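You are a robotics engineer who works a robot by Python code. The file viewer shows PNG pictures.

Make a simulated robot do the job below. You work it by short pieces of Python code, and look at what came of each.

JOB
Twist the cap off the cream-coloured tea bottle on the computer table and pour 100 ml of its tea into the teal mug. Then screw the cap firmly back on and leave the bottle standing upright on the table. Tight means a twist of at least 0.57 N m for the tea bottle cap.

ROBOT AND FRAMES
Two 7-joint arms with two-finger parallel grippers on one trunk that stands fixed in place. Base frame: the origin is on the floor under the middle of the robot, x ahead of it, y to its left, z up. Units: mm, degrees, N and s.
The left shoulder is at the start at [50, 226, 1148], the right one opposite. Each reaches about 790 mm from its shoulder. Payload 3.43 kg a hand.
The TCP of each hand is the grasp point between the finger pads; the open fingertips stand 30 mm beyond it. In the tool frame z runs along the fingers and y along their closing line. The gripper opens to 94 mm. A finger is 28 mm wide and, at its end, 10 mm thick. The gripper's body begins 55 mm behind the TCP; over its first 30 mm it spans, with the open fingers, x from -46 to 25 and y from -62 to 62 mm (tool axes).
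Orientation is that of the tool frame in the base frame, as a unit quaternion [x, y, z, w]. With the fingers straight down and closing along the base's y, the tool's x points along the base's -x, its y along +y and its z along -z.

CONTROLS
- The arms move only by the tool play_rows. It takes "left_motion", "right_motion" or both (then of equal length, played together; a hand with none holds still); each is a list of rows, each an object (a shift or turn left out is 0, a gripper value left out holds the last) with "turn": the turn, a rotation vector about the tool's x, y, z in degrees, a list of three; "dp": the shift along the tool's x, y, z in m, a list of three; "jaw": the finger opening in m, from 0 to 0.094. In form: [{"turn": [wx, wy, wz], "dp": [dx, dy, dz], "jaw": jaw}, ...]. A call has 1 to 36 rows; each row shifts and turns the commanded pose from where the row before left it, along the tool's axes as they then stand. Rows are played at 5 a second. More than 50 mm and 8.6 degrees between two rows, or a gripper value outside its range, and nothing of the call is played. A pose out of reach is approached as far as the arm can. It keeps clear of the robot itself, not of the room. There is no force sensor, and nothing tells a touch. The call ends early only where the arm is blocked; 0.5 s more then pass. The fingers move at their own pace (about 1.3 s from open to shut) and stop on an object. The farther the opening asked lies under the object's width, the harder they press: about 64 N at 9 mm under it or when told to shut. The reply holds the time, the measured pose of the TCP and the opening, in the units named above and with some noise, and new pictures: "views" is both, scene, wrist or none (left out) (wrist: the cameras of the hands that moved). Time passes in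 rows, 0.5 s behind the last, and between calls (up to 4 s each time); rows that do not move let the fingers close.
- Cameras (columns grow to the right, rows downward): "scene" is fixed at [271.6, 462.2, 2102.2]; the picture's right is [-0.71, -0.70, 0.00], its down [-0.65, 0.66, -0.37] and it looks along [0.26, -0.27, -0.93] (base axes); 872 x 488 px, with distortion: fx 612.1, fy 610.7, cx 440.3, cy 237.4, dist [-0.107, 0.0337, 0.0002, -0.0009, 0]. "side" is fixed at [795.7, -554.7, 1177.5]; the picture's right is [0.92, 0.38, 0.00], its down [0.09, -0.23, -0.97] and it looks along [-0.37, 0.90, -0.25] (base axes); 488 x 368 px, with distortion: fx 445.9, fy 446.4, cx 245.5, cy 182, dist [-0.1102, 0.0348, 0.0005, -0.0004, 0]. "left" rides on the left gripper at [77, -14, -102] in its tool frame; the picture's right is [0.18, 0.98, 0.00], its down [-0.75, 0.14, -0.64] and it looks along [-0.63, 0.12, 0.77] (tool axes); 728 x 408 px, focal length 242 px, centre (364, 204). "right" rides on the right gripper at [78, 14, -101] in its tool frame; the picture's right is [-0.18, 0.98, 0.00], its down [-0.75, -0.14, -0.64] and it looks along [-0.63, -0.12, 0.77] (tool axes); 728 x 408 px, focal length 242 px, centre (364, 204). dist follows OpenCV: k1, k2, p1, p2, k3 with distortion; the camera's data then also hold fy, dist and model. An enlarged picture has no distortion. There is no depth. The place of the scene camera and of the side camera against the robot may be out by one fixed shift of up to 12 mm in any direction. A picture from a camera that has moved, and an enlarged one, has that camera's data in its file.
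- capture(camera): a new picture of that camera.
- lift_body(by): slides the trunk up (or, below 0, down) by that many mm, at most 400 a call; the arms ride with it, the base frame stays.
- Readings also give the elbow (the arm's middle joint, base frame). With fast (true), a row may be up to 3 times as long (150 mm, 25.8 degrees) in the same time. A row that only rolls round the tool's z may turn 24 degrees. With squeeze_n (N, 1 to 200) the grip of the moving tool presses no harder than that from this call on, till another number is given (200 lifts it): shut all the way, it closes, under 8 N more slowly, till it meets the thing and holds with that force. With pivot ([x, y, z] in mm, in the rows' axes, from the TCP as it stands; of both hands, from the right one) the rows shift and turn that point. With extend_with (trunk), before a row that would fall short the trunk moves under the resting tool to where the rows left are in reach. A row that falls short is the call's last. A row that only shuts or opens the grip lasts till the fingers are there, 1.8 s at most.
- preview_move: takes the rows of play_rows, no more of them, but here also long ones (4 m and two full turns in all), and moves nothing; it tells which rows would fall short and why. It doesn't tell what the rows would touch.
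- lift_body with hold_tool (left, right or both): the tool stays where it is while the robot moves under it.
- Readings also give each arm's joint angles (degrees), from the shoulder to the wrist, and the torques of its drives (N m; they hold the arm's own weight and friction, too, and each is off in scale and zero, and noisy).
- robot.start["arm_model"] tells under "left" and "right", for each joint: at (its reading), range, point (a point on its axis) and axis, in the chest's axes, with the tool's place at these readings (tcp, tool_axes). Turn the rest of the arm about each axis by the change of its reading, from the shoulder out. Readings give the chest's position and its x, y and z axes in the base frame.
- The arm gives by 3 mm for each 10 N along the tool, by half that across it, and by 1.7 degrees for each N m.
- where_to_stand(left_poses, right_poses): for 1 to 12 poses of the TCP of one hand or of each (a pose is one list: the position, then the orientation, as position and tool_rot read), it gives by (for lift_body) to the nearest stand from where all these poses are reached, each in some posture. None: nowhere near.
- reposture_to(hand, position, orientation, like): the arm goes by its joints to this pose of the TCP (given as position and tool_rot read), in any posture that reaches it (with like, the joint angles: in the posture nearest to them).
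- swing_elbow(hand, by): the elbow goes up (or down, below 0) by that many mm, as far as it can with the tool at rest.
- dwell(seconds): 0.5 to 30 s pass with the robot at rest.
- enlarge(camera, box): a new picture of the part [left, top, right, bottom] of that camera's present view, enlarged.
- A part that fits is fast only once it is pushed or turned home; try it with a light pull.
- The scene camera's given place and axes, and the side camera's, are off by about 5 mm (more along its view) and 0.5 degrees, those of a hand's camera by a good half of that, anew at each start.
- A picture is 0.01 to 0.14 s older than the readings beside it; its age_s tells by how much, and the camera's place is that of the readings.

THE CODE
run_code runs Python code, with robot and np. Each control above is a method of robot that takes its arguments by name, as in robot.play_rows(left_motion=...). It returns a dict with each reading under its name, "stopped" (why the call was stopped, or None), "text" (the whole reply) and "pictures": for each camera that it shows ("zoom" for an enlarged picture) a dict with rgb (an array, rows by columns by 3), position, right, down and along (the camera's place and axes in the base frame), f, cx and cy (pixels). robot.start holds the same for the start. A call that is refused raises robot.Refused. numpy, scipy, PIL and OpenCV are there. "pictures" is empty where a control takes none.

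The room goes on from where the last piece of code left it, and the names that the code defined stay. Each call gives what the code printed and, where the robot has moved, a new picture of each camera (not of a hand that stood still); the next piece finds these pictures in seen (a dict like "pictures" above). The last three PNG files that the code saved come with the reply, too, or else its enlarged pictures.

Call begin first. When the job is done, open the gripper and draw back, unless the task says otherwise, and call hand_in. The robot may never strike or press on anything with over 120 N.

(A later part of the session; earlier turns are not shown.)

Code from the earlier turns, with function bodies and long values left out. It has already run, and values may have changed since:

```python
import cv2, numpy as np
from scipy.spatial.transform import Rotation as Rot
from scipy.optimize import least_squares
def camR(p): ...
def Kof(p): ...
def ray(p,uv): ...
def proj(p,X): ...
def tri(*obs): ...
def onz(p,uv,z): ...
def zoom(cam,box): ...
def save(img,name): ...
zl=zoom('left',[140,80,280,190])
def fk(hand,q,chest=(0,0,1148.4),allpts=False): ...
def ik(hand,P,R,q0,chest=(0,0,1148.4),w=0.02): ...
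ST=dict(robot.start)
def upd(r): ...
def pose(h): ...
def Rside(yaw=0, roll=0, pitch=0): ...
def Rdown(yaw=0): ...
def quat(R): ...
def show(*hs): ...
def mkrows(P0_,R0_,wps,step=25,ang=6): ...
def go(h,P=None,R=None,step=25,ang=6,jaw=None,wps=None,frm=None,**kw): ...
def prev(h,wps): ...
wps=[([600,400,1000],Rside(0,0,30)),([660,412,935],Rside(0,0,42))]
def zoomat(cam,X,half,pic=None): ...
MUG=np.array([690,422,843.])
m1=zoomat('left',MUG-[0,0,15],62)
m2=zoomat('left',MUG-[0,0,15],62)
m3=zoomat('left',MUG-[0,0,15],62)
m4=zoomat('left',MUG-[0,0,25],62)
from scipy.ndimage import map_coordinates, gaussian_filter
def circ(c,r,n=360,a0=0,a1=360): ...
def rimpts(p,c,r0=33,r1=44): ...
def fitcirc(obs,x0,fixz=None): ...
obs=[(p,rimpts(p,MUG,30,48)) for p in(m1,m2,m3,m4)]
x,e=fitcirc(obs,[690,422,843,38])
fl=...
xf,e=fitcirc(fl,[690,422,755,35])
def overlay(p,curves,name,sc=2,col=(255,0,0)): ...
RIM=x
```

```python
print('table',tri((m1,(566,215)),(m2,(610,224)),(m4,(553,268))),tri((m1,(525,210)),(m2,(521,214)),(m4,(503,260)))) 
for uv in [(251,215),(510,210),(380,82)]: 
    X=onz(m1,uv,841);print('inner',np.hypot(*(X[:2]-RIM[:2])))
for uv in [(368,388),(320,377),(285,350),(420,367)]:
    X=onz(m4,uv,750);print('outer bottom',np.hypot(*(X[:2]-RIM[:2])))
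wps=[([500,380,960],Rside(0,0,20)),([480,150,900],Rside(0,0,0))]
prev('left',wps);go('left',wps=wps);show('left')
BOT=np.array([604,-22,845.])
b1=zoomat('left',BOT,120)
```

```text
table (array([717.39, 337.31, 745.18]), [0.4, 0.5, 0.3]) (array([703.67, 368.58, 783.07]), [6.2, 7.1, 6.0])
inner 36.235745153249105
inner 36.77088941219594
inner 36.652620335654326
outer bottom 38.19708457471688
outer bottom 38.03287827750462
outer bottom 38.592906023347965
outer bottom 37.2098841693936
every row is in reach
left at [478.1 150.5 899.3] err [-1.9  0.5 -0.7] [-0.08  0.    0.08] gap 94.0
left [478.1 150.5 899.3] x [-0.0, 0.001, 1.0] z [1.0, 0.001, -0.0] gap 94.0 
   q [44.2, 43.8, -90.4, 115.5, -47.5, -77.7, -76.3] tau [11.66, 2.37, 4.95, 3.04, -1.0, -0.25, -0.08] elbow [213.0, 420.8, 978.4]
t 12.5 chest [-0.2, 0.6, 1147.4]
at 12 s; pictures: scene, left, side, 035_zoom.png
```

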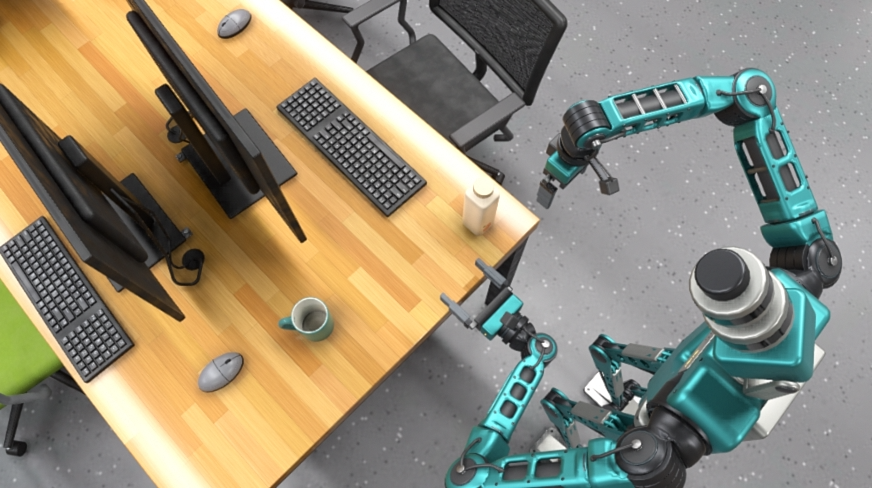

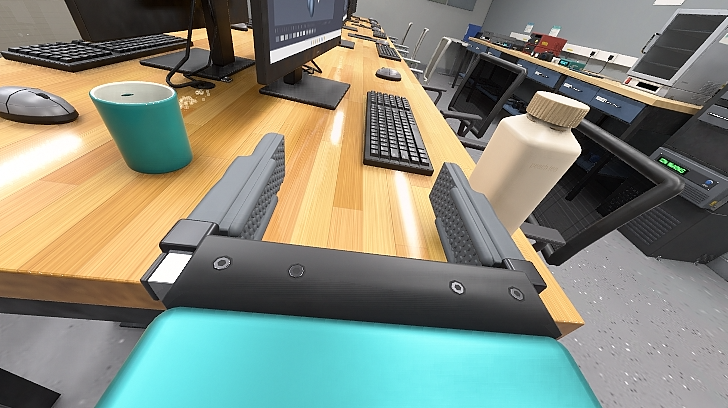

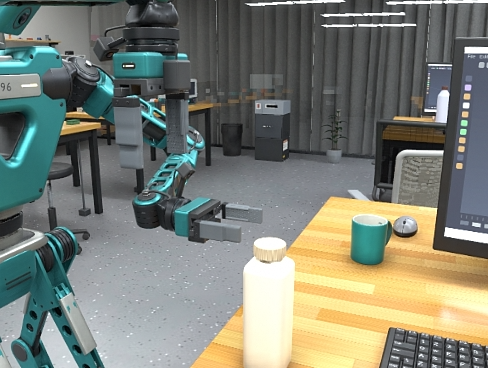

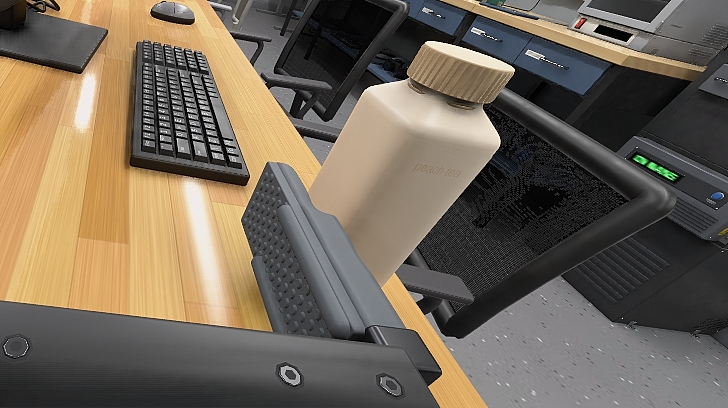

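```python
wps=[([495,50,890],Rside(0,0,0)),([505,-22,880],Rside(0,0,0))]
prev('left',wps);go('left',wps=wps);show('left')
b2=zoomat('left',BOT,130)
b2s=zoom('side',[130,180,370,368]);b2c=zoom('scene',[430,170,550,250])
```

```text
every row is in reach
left at [505.5 -22.5 878.8] err [ 0.5 -0.5 -1.2] [-0.24  0.    0.08] gap 94.0
left [505.5 -22.5 878.8] x [-0.0, 0.004, 1.0] z [1.0, 0.001, -0.0] gap 94.0 
   q [44.2, 10.6, -89.2, 89.8, -46.3, -81.9, -82.5] tau [14.75, -4.35, 4.61, 3.56, -0.89, -0.02, -0.14] elbow [260.3, 263.9, 926.8]
t 14.5 chest [0.7, -1.0, 1146.5]
at 14 s; pictures: scene, left, side, 040_zoom.png, 041_zoom.png, 042_zoom.png
```

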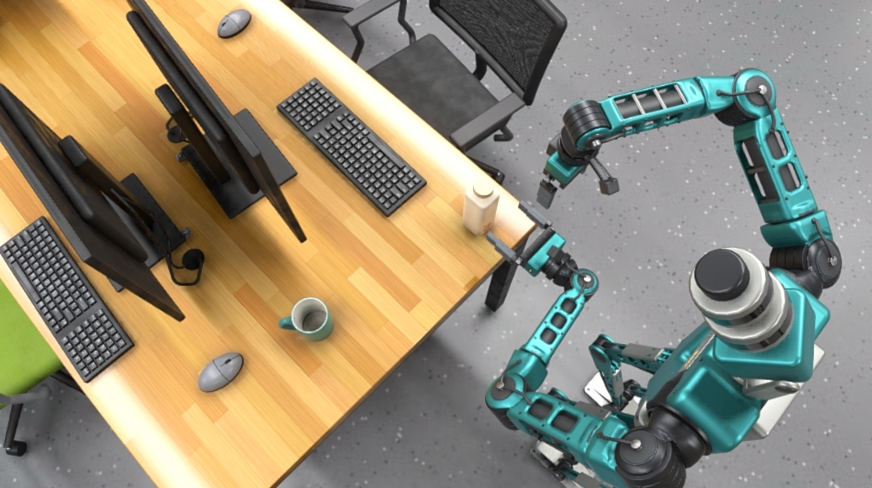

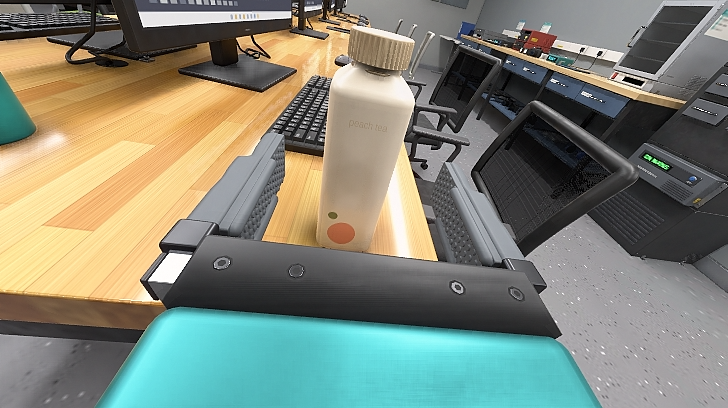

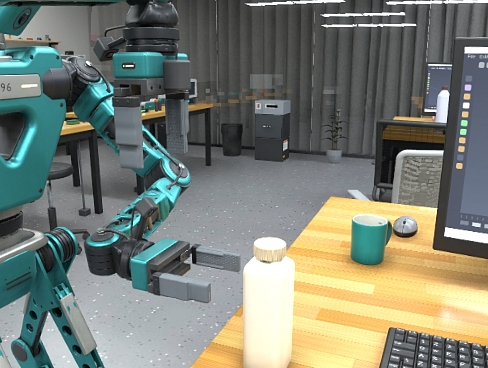

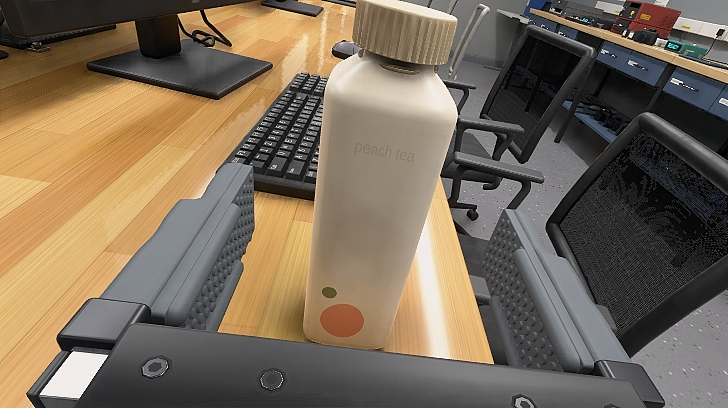

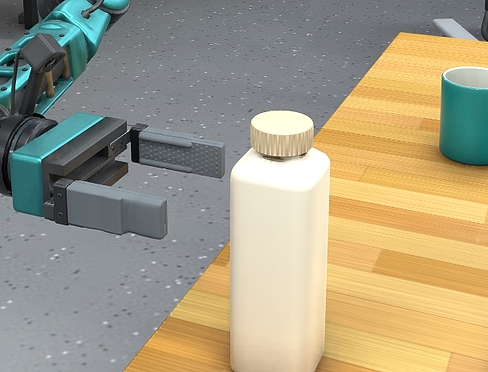

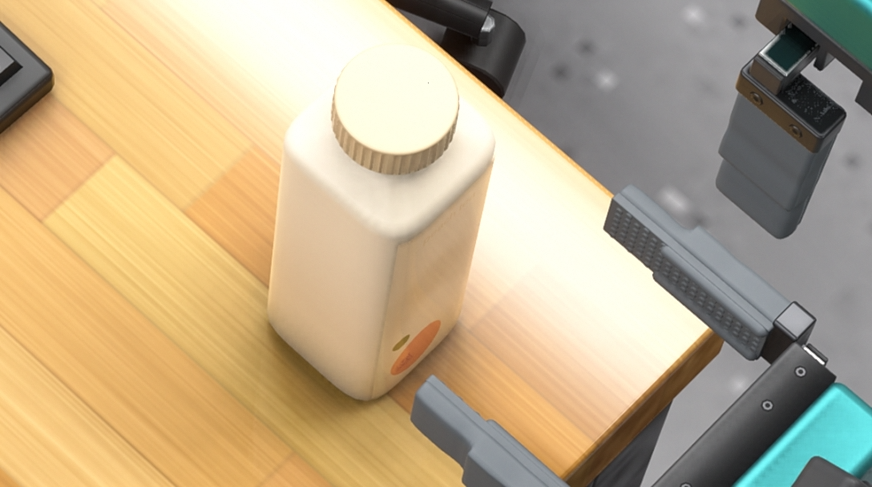

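```python
for a,b in [((277,335),(350,395)),((387,390),(450,333))]:
    A,B=onz(b2c,a,749),onz(b2c,b,749);print(A,B,np.degrees(np.arctan2(*(B-A)[1::-1])))
sil=[(b2,[(322,120),(313,220),(305,320)],[(456,130),(430,210),(392,322)]),
(b1,[(355,105),(335,150),(312,195)],[(492,160),(440,222),(385,283)]),
(zl,[(300,125),(375,75)],[(375,318),(440,250),(497,188)])]
def f(x,sil=sil):
    cx,cy,a,rc,ps=x;out=[]
    for p,l,r in sil:
        for uv in l+r:
            o,v=ray(p,uv);n=np.array([-v[1],v[0]]);n/=np.linalg.norm(n)
            d=abs(n@(np.array([cx,cy])-o[:2]));t=np.arctan2(n[1],n[0])-np.radians(ps)
            out.append(d-((a-rc)*(abs(np.cos(t))+abs(np.sin(t)))+rc))
    return np.r_[out,(rc-9)*0.2,ps*0.05]
s=least_squares(f,[604,-22,28,9,0]);print(s.x,s.fun)
print('orange',tri((b2,(341.5,320)),(zl,(421,90))),'green',tri((b2,(329,293)),(zl,(424,110))))
print('text p',tri((b2,(355,147)),(b1,(414,166)),(zl,(329,180))),'text a',tri((b2,(414,158)),(b1,(461,175)),(zl,(253,169))))
def sq(c,a,rc,ps,z,n=12):
    pts=[]
    for k in range(4):
        cc=np.array([np.cos(np.radians(45+90*k)),np.sin(np.radians(45+90*k))])*(a-rc)*2**.5
        for t in np.radians(np.linspace(90*k,90*k+90,5)): pts.append(cc+rc*np.array([np.cos(t),np.sin(t)]))
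    pts=np.array(pts);pts=np.concatenate([np.linspace(pts[i],pts[(i+1)%20],8 if i%5==4 else 1,endpoint=False) for i in range(20)])
    pts=pts@Rot.from_euler('z',ps,degrees=True).as_matrix()[:2,:2].T+c
    return np.c_[pts,np.full(len(pts),z)]
x=s.x
cv=[sq(x[:2],x[2],x[3],x[4],z) for z in (747,905)]+[circ([x[0],x[1],z],19.5,40) for z in(942,925)]
overlay(b2,cv,'o1.png');overlay(b1,cv,'o2.png');overlay(zl,cv,'o3.png')
```

```text
[632.35  13.06 749.  ] [594.06  11.5  749.  ] -177.6697450904728
[585.09  -0.28 749.  ] [583.9  -35.67 749.  ] -91.93653582027585
[611.48 -30.12  31.39   9.77 -14.21] [ 0.74  0.45 -0.7   0.56  0.39 -0.99  2.12 -0.97 -2.62  1.15  1.61  0.39 -1.76 -1.44 -0.21  0.61  0.69  0.15 -0.71]
orange (array([575.91, -21.03, 775.56]), [2.2, 2.2]) green (array([576.91, -10.63, 796.98]), [2.4, 2.4])
text p (array([575.61, -11.51, 889.87]), [1.1, 0.7, 0.6]) text a (array([575.55, -40.22, 890.21]), [1.9, 0.8, 1.5])
at 14 s; pictures: o1.png, o2.png, o3.png
```

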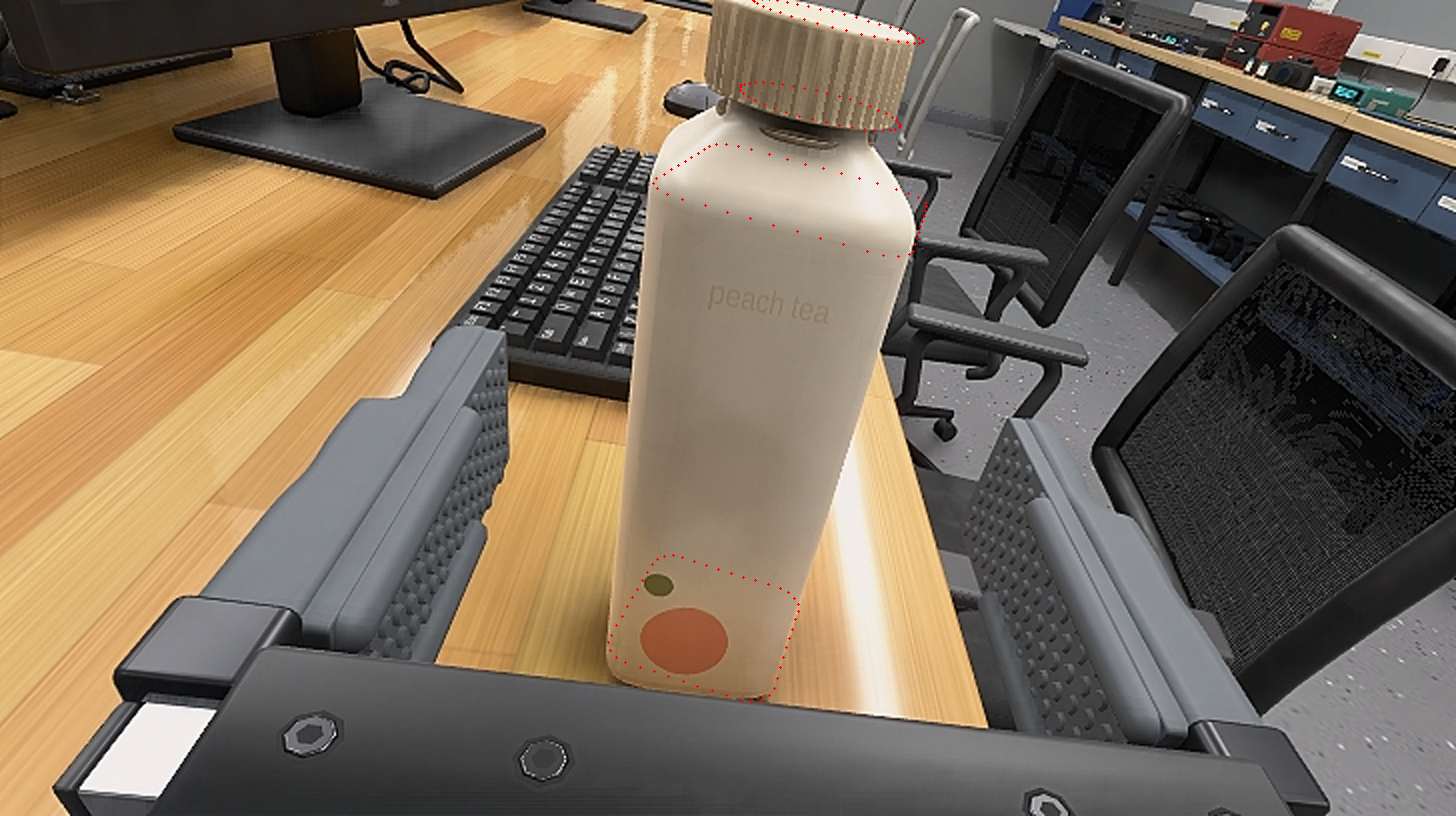

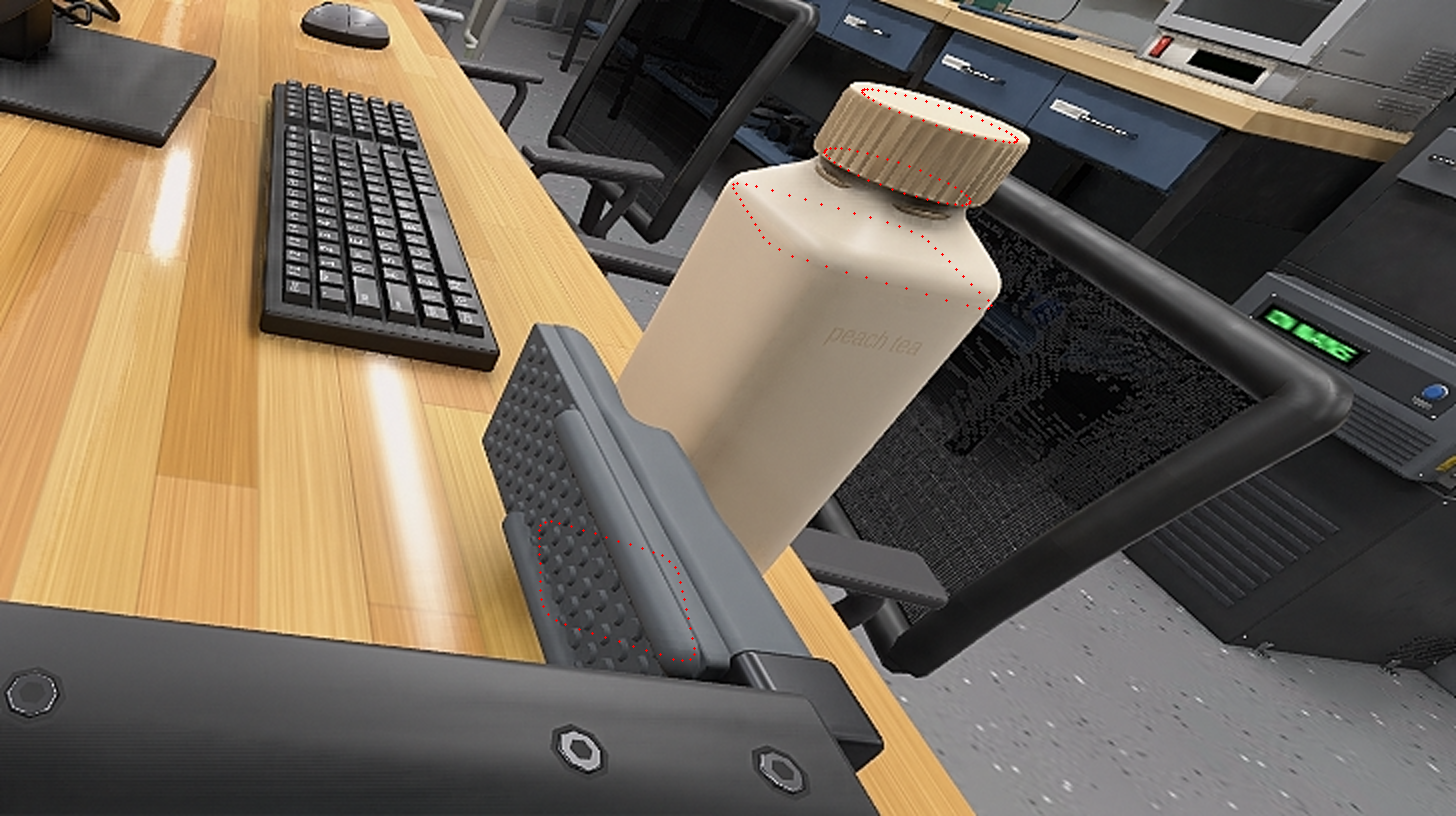

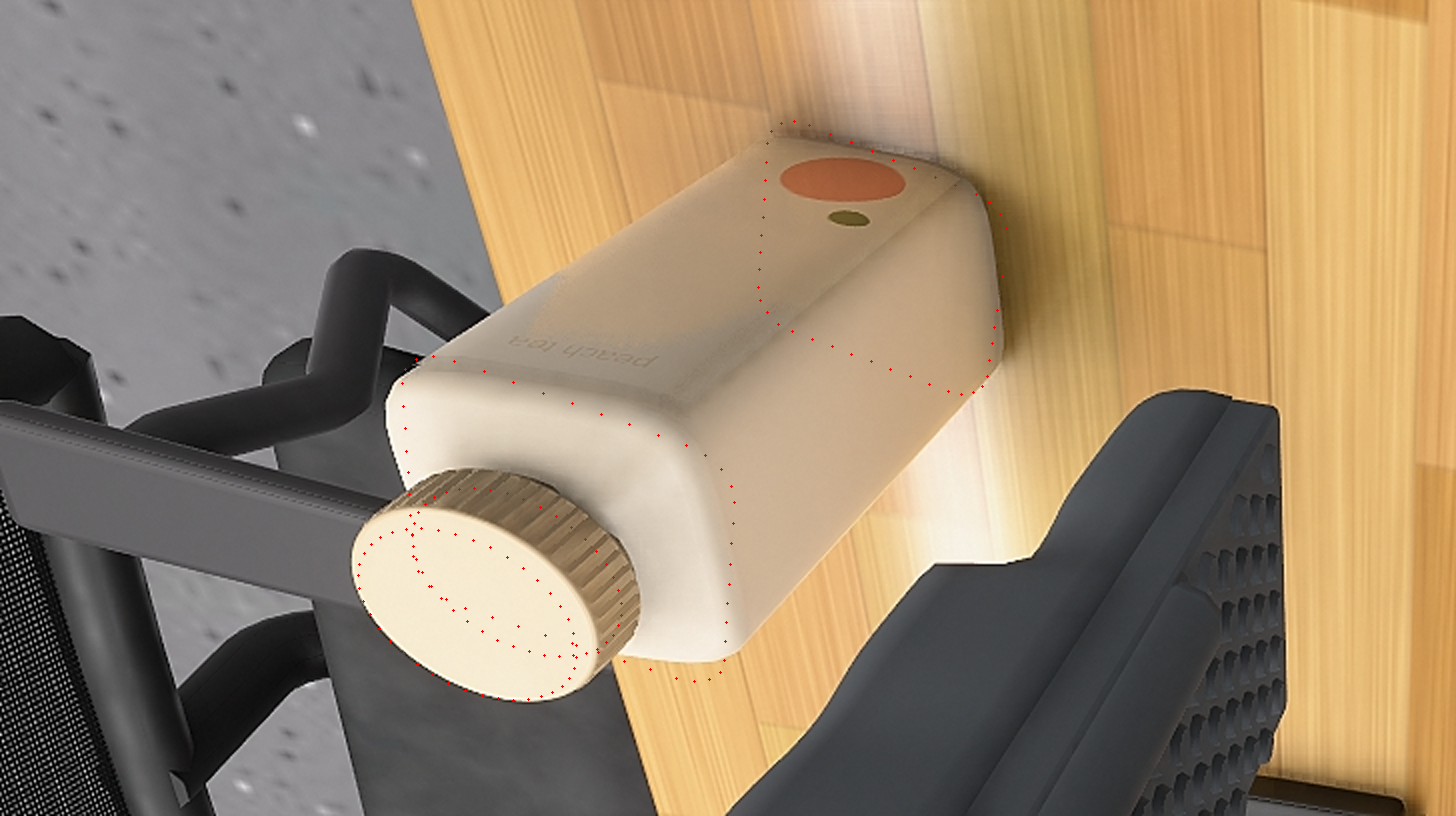

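```python
s=least_squares(lambda x:f(np.r_[x,0],sil[:2]),[604,-22,28,9]);print(s.x,s.fun)
x=np.r_[s.x,0]
cv=[sq(x[:2],x[2],x[3],x[4],z) for z in (747,905)]+[circ([x[0],x[1],z],21.5,40) for z in(942,925)]
overlay(b2,cv,'o1.png');overlay(b1,cv,'o2.png')
```

```text
[602.55 -24.98  30.03  11.31] [ 0.61  0.34 -0.74  0.67  0.51 -0.86  2.41 -0.5  -2.05 -0.    0.46 -0.76  0.46  0.  ]
at 14 s; pictures: o1.png, o2.png
```

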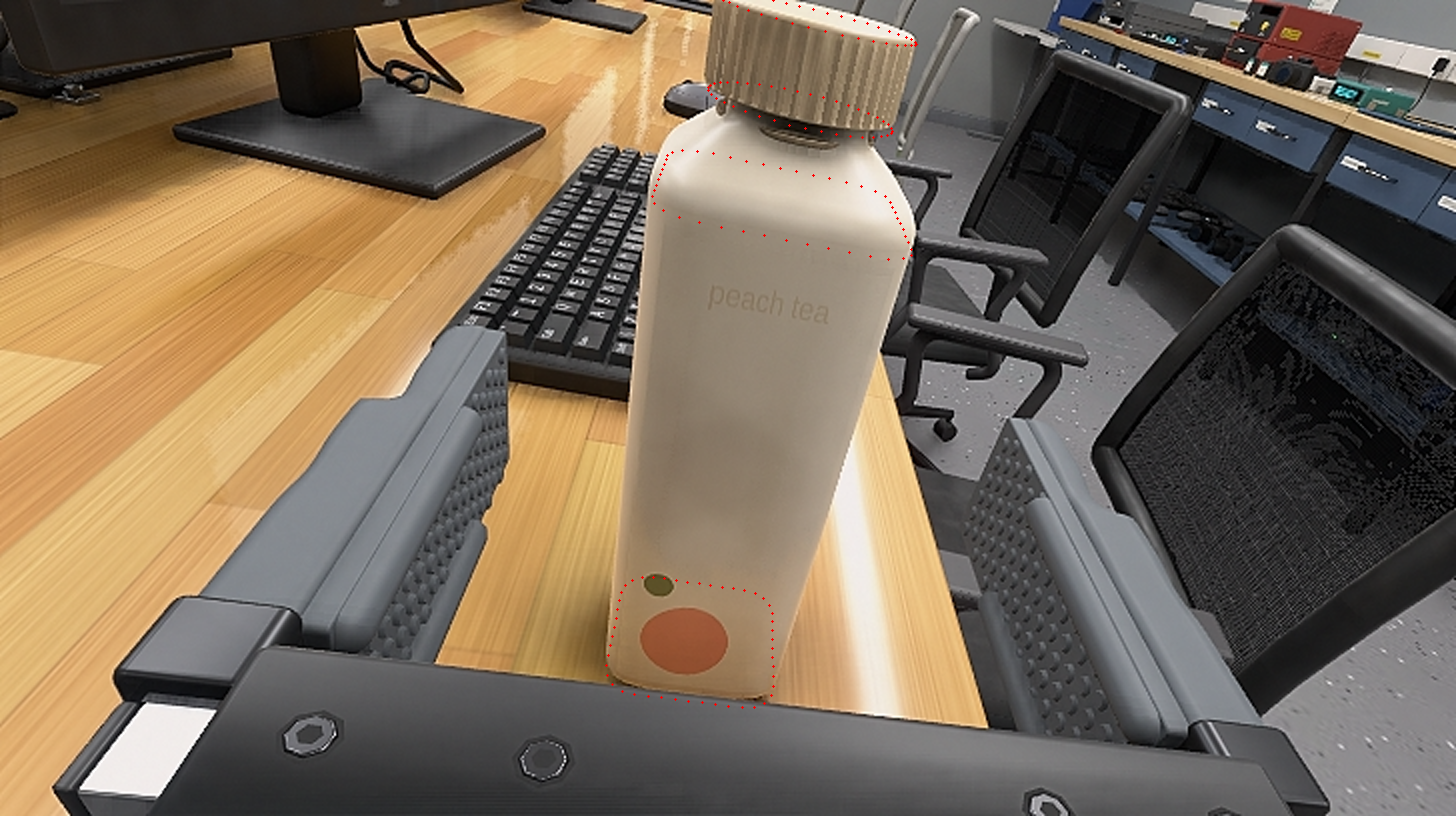

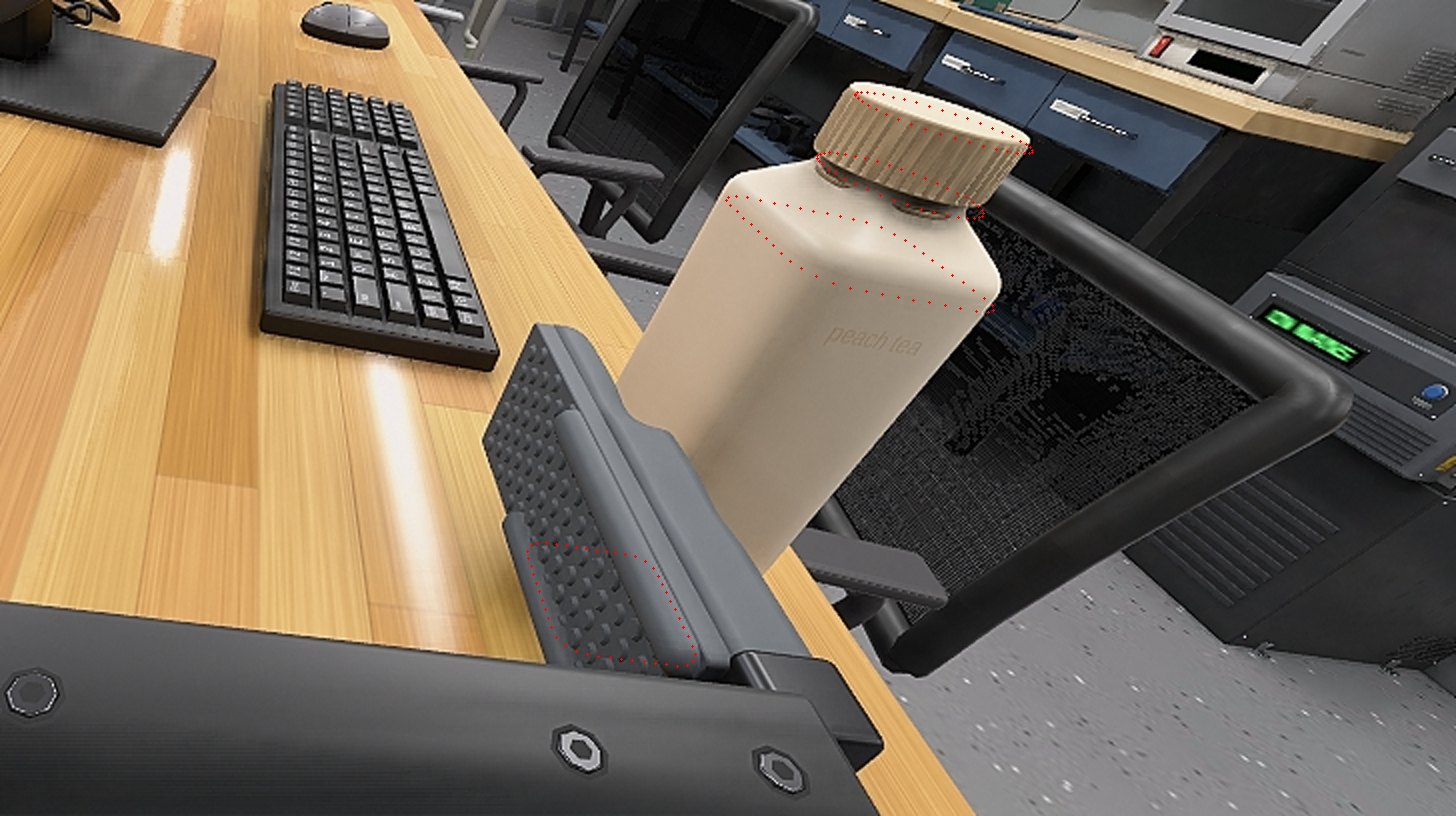

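```python
go('left',[520,-25,860]);go('left',[605,-25,860],step=15);show('left')
def tau(h,n=6):
    T=[]
    for i in range(n):
        r=upd(robot.dwell(seconds=0.5));T.append(r[h+'_joint torques'])
    T=np.array(T);return T.mean(0),T.std(0)
T0=tau('left');print(T0)
z=zoom('scene',[430,170,550,250])
```

```text
left at [521.  -26.5 859.8] err [ 1.  -1.5 -0.2] [-0.16 -0.    0.  ] gap 94.0
left at [606.2 -25.9 860.8] err [ 1.2 -0.9  0.8] [-0.08 -0.   -0.08] gap 94.0
left [606.2 -25.9 860.8] x [0.0, 0.001, 1.0] z [1.0, -0.001, 0.0] gap 94.0 
   q [50.1, 2.8, -87.0, 63.5, -44.2, -66.1, -72.1] tau [17.62, -4.02, 4.23, 2.88, -0.76, -0.29, -0.15] elbow [285.3, 222.8, 952.0]
t 16.9 chest [0.6, -1.2, 1146.7]
(array([17.38, -4.8 ,  4.16,  2.73, -0.86, -0.23, -0.1 ]), array([0.11, 0.33, 0.05, 0.11, 0.02, 0.01, 0.01]))
at 20 s; pictures: scene, left, side, 052_zoom.png
```

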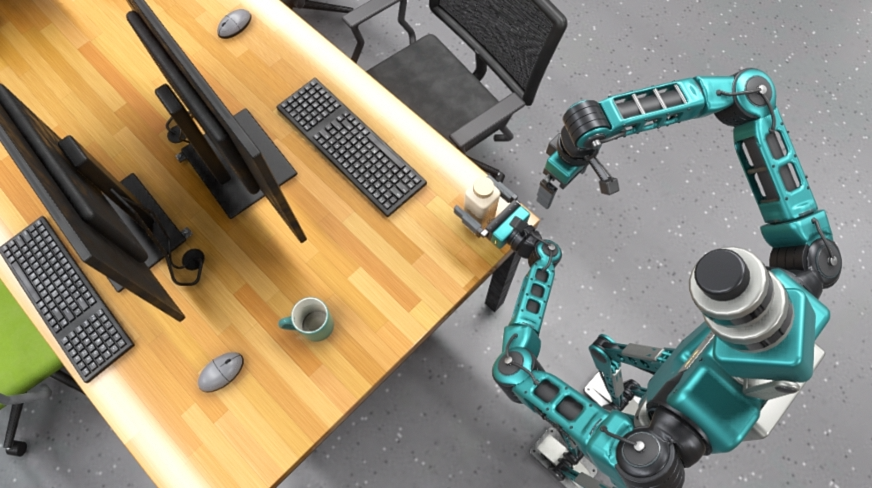

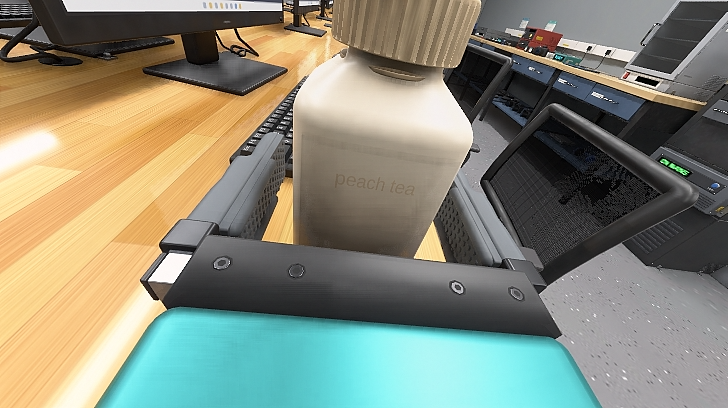

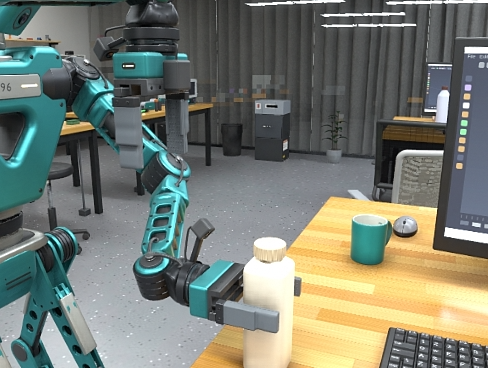

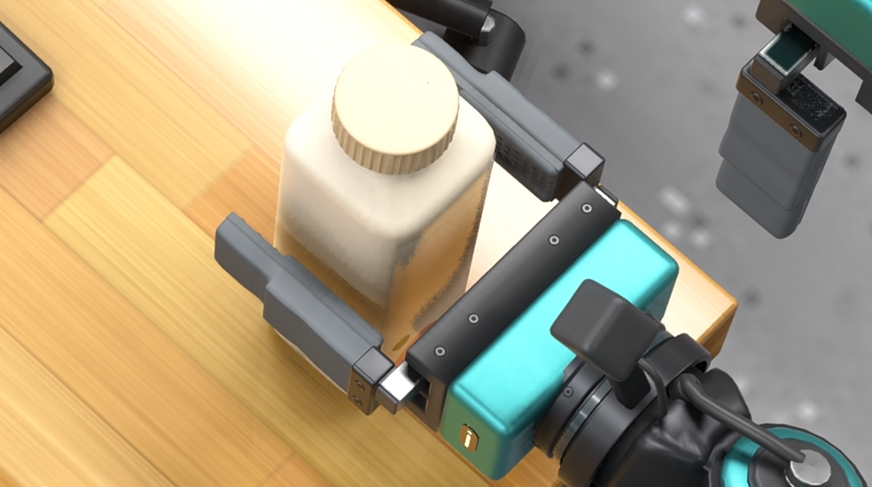

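```python
def grip(h,mm,n=None,hold=1):
    kw={} if n is None else {'squeeze_n':n}
    r=upd(robot.play_rows(**{h+'_motion':[{'jaw':mm/1000}]+[{}]*hold},**kw));print(h,'gap',ST[h+'_finger_gap'],ST[h+'_position']);return r
grip('left',72)
zg=zoom('left',[220,0,540,270])
def totool(h,X):
    p,R=pose(h);return R.T@(np.array(X)-p)
pl=robot.capture(camera='left')['pictures']['left']
P_,R_=pose('left')
tips=[np.array([P_+R_@np.array([x,s*36,30]) for x in np.linspace(-14,14,8)]) for s in(-1,1)]
overlay(zg,tips+[sq([605,-25],29.5,10,0,z) for z in(874,905)],'o1.png')
```

```text
left gap 72.0 [606.0, -25.5, 860.7]
at 21 s; pictures: scene, left, side, o1.png
```

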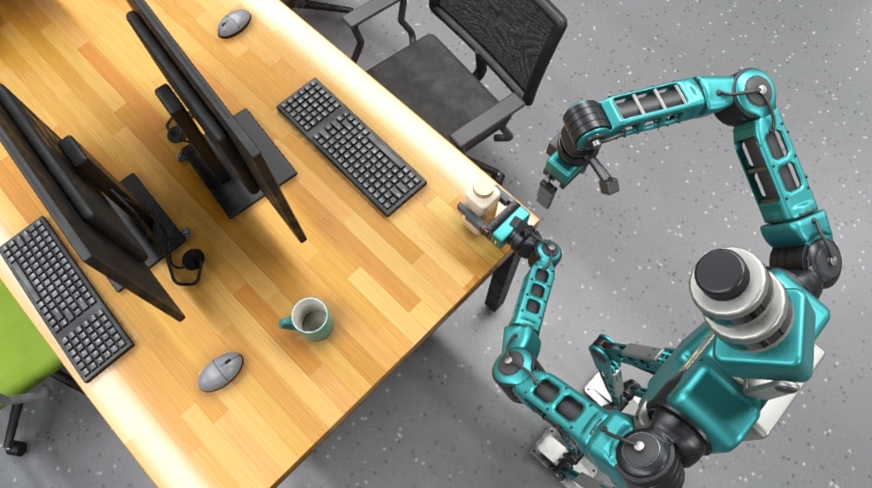

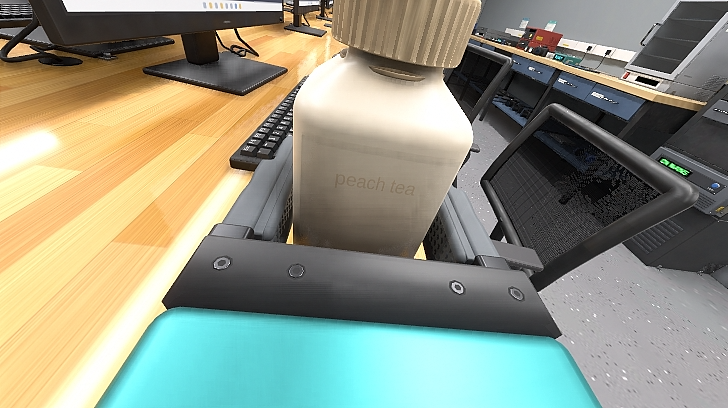

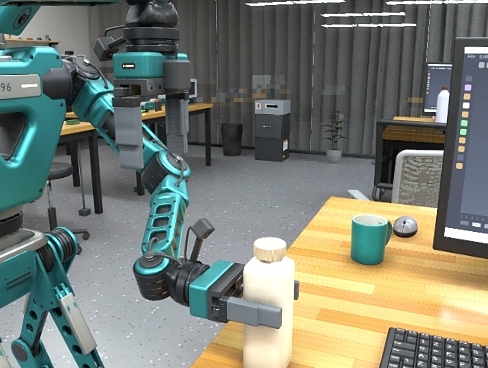

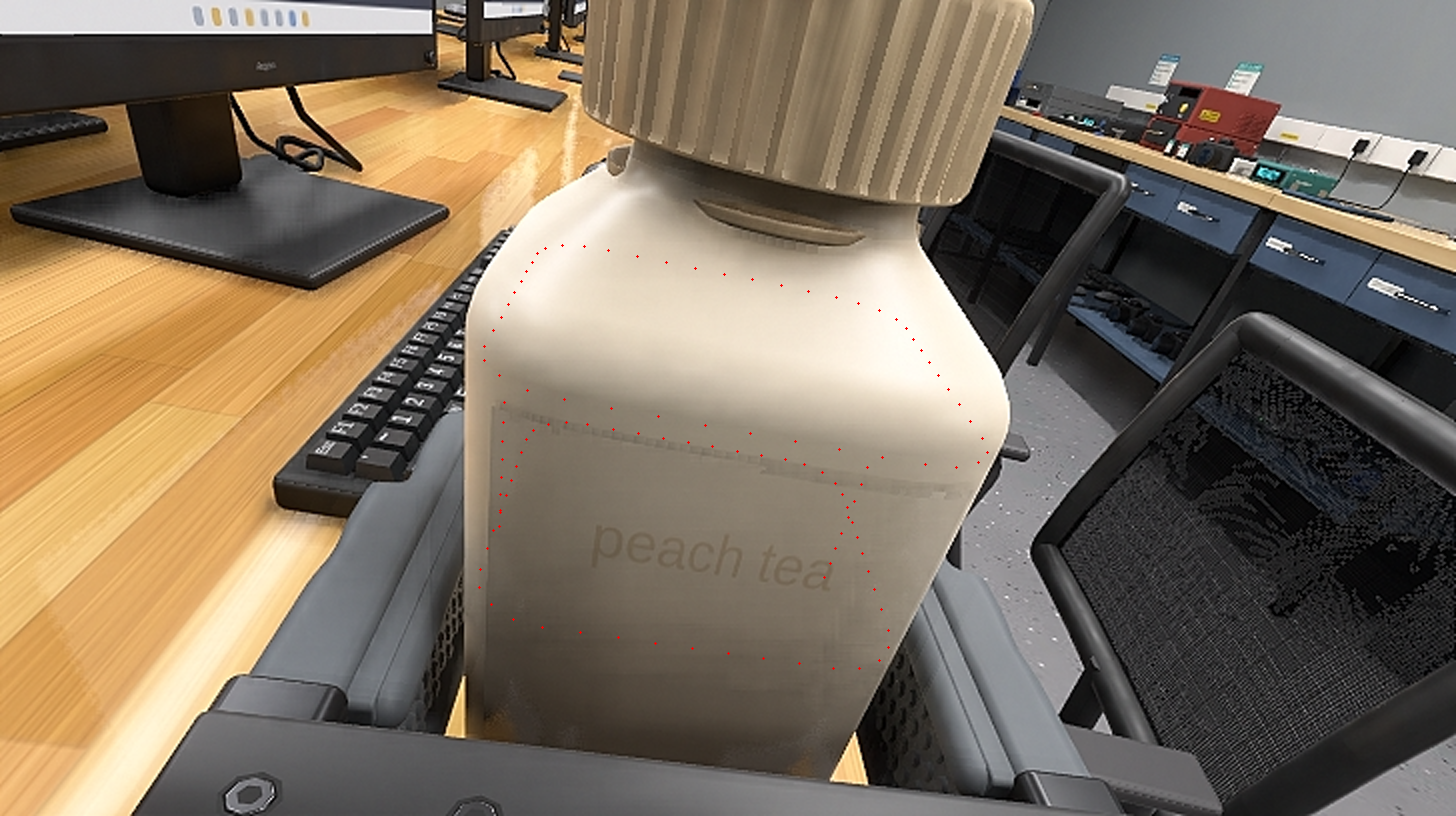

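```python
grip('left',0,n=40,hold=3);show('left')
zg=zoom('left',[220,0,540,270]);g_s=zoom('side',[200,220,340,368])
T1=tau('left',3);print(T1)
```

```text
left gap 66.5 [606.0, -24.8, 859.1]
left [606.  -24.8 859.1] x [-0.0, 0.006, 1.0] z [1.0, 0.0, -0.0] gap 66.5 
   q [50.1, 3.0, -87.0, 63.7, -44.2, -66.2, -72.1] tau [17.48, -5.47, 4.09, 2.84, -0.9, -0.17, -0.13] elbow [285.3, 222.8, 952.0]
t 22.3 chest [0.7, -1.2, 1146.7]
(array([17.52, -5.46,  4.15,  2.84, -0.92, -0.16, -0.13]), array([0.05, 0.11, 0.05, 0.09, 0.02, 0.01, 0.  ]))
at 24 s; pictures: scene, left, side, 059_zoom.png, 060_zoom.png
```

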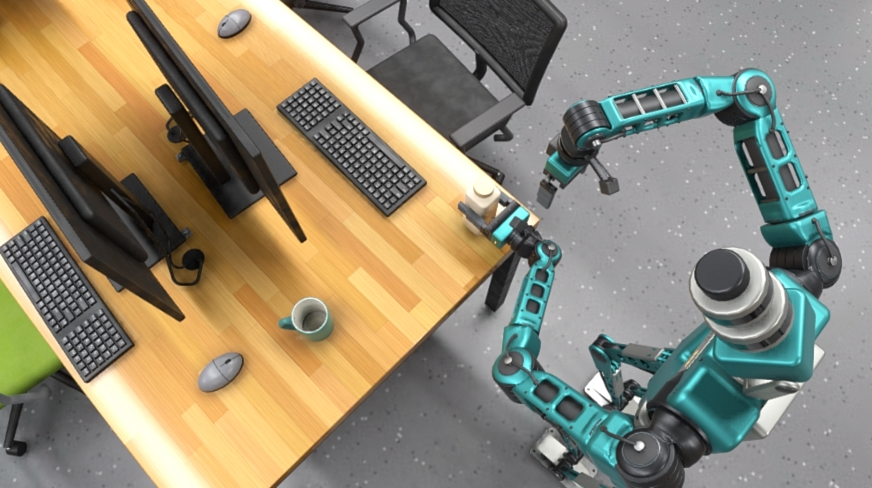

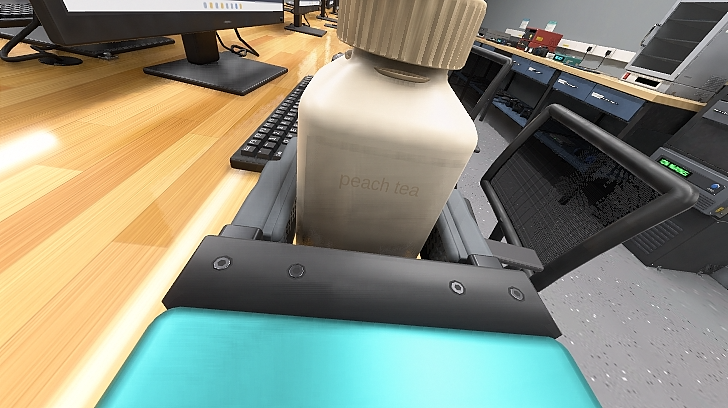

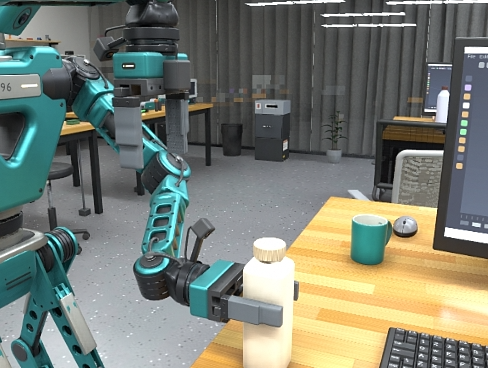

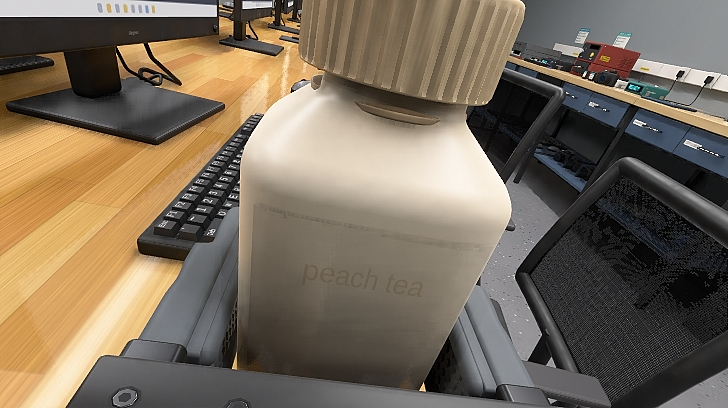

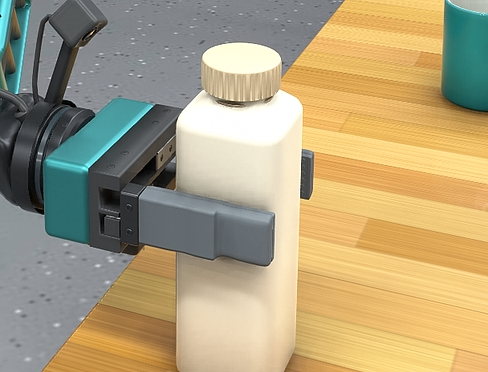

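```python
go('left',[605,-25,875],step=5);T2=tau('left',4);print(T2);show('left')
zg2=zoom('left',[220,0,540,270])
go('left',[560,-45,875],step=12);show('left')
g_s2=zoom('side',[160,200,340,368])
```

```text
left at [606.2 -26.2 875.4] err [ 1.2 -1.2  0.4] [-0.24  0.08  0.08] gap 66.5
(array([21.  , -6.1 ,  5.12,  3.58, -1.63, -0.37, -0.1 ]), array([0.12, 0.35, 0.08, 0.03, 0.01, 0.01, 0.01]))
left [606.3 -26.3 875.3] x [-0.0, 0.004, 1.0] z [1.0, 0.001, -0.0] gap 66.5 
   q [50.9, 4.1, -86.1, 67.2, -42.7, -67.0, -75.0] tau [21.12, -5.58, 5.19, 3.63, -1.63, -0.35, -0.11] elbow [286.7, 227.4, 957.6]
t 26.8 chest [1.1, -1.2, 1146.7]
left at [560.2 -44.8 874.6] err [ 0.2  0.2 -0.4] [-0.16 -0.    0.  ] gap 66.5
left [560.2 -44.8 874.6] x [-0.0, 0.003, 1.0] z [1.0, 0.0, 0.0] gap 66.5 
   q [47.6, 3.8, -87.2, 74.5, -44.2, -74.1, -78.6] tau [19.07, -7.14, 5.01, 3.7, -1.8, -0.23, -0.07] elbow [276.0, 224.1, 942.2]
t 28.2 chest [1.0, -1.2, 1146.7]
at 28 s; pictures: scene, left, side, 070_zoom.png, 072_zoom.png
```

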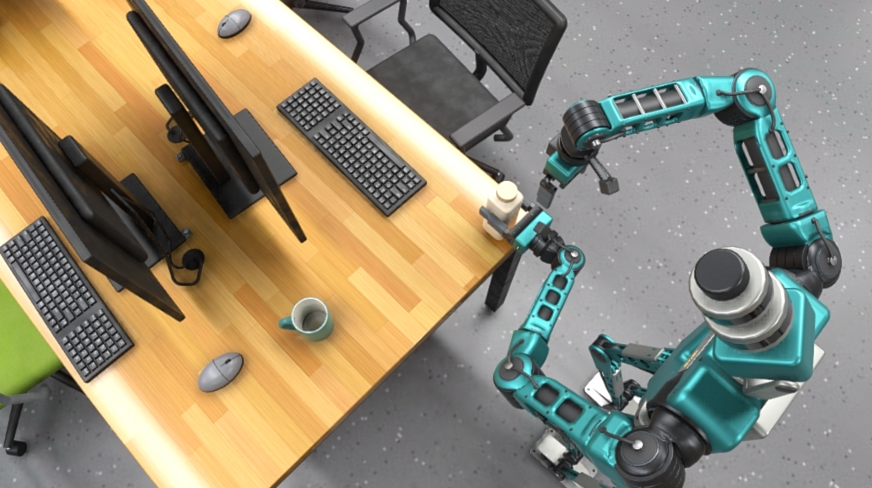

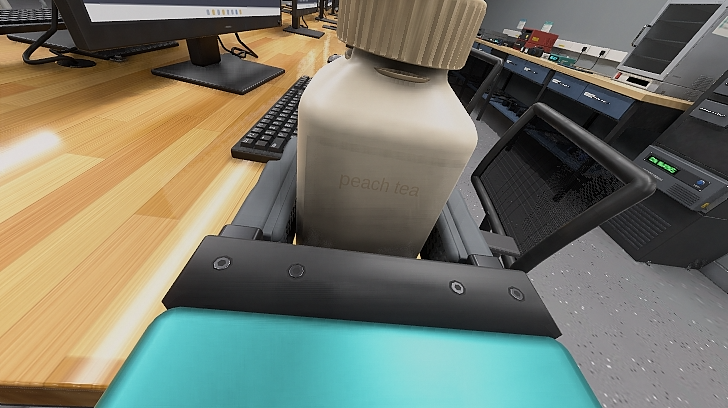

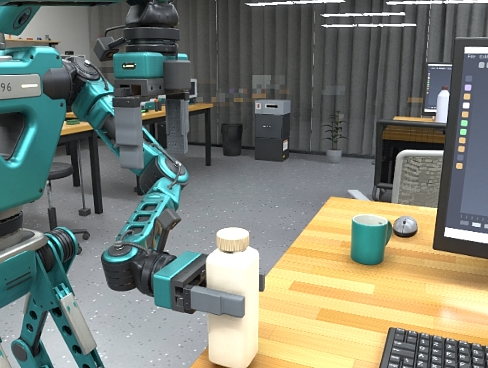

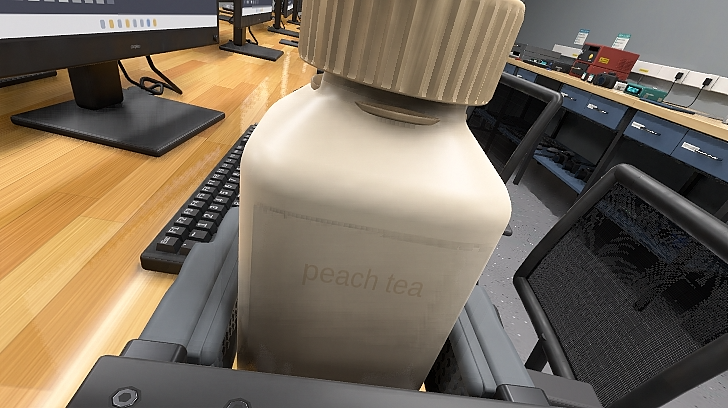

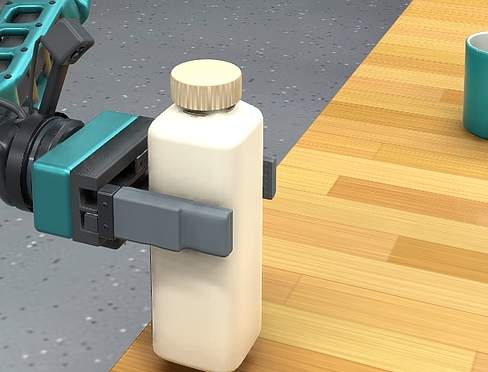

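```python
go('left',[560,-45,860],step=4);print(tau('left',2))
wps=[([520,-60,1060],Rdown(0)),([559,-45,1010],Rdown(-20))]
prev('right',wps);go('right',wps=wps);show()
CAP=np.array([559,-45,943.])
views=[]
def capview():
    z=zoomat('right',CAP,60);views.append((z,pose('right')));return z
capview();
```

```text
left at [559.7 -45.9 859.6] err [-0.3 -0.9 -0.4] [-0.16 -0.    0.  ] gap 66.5
(array([16.86, -6.25,  4.39,  3.1 , -1.08, -0.14, -0.16]), array([0.3 , 0.4 , 0.14, 0.  , 0.  , 0.03, 0.01]))
every row is in reach
right at [ 557.7  -45.1 1008.9] err [-1.3 -0.1 -1.1] [-0.07  0.25  0.19] gap 94.1
left [559.5 -45.6 859.6] x [-0.0, 0.007, 1.0] z [1.0, 0.001, -0.0] gap 66.5 
   q [46.6, 2.9, -87.8, 71.6, -45.7, -73.3, -76.2] tau [16.13, -5.54, 4.16, 2.8, -0.92, -0.05, -0.17] elbow [272.0, 220.1, 938.6]
right [ 557.7  -45.1 1008.9] x [-0.941, 0.339, 0.004] z [-0.004, -0.001, -1.0] gap 94.1 
   q [101.7, 8.4, -101.8, 57.9, -74.7, 88.1, -112.1] tau [15.64, -0.18, 5.27, -1.97, -0.11, -0.12, -0.18] elbow [345.9, -251.2, 1203.8]
t 32.1 chest [0.7, -1.2, 1146.7]
at 32 s; pictures: scene, right, left, side, 080_zoom.png
```

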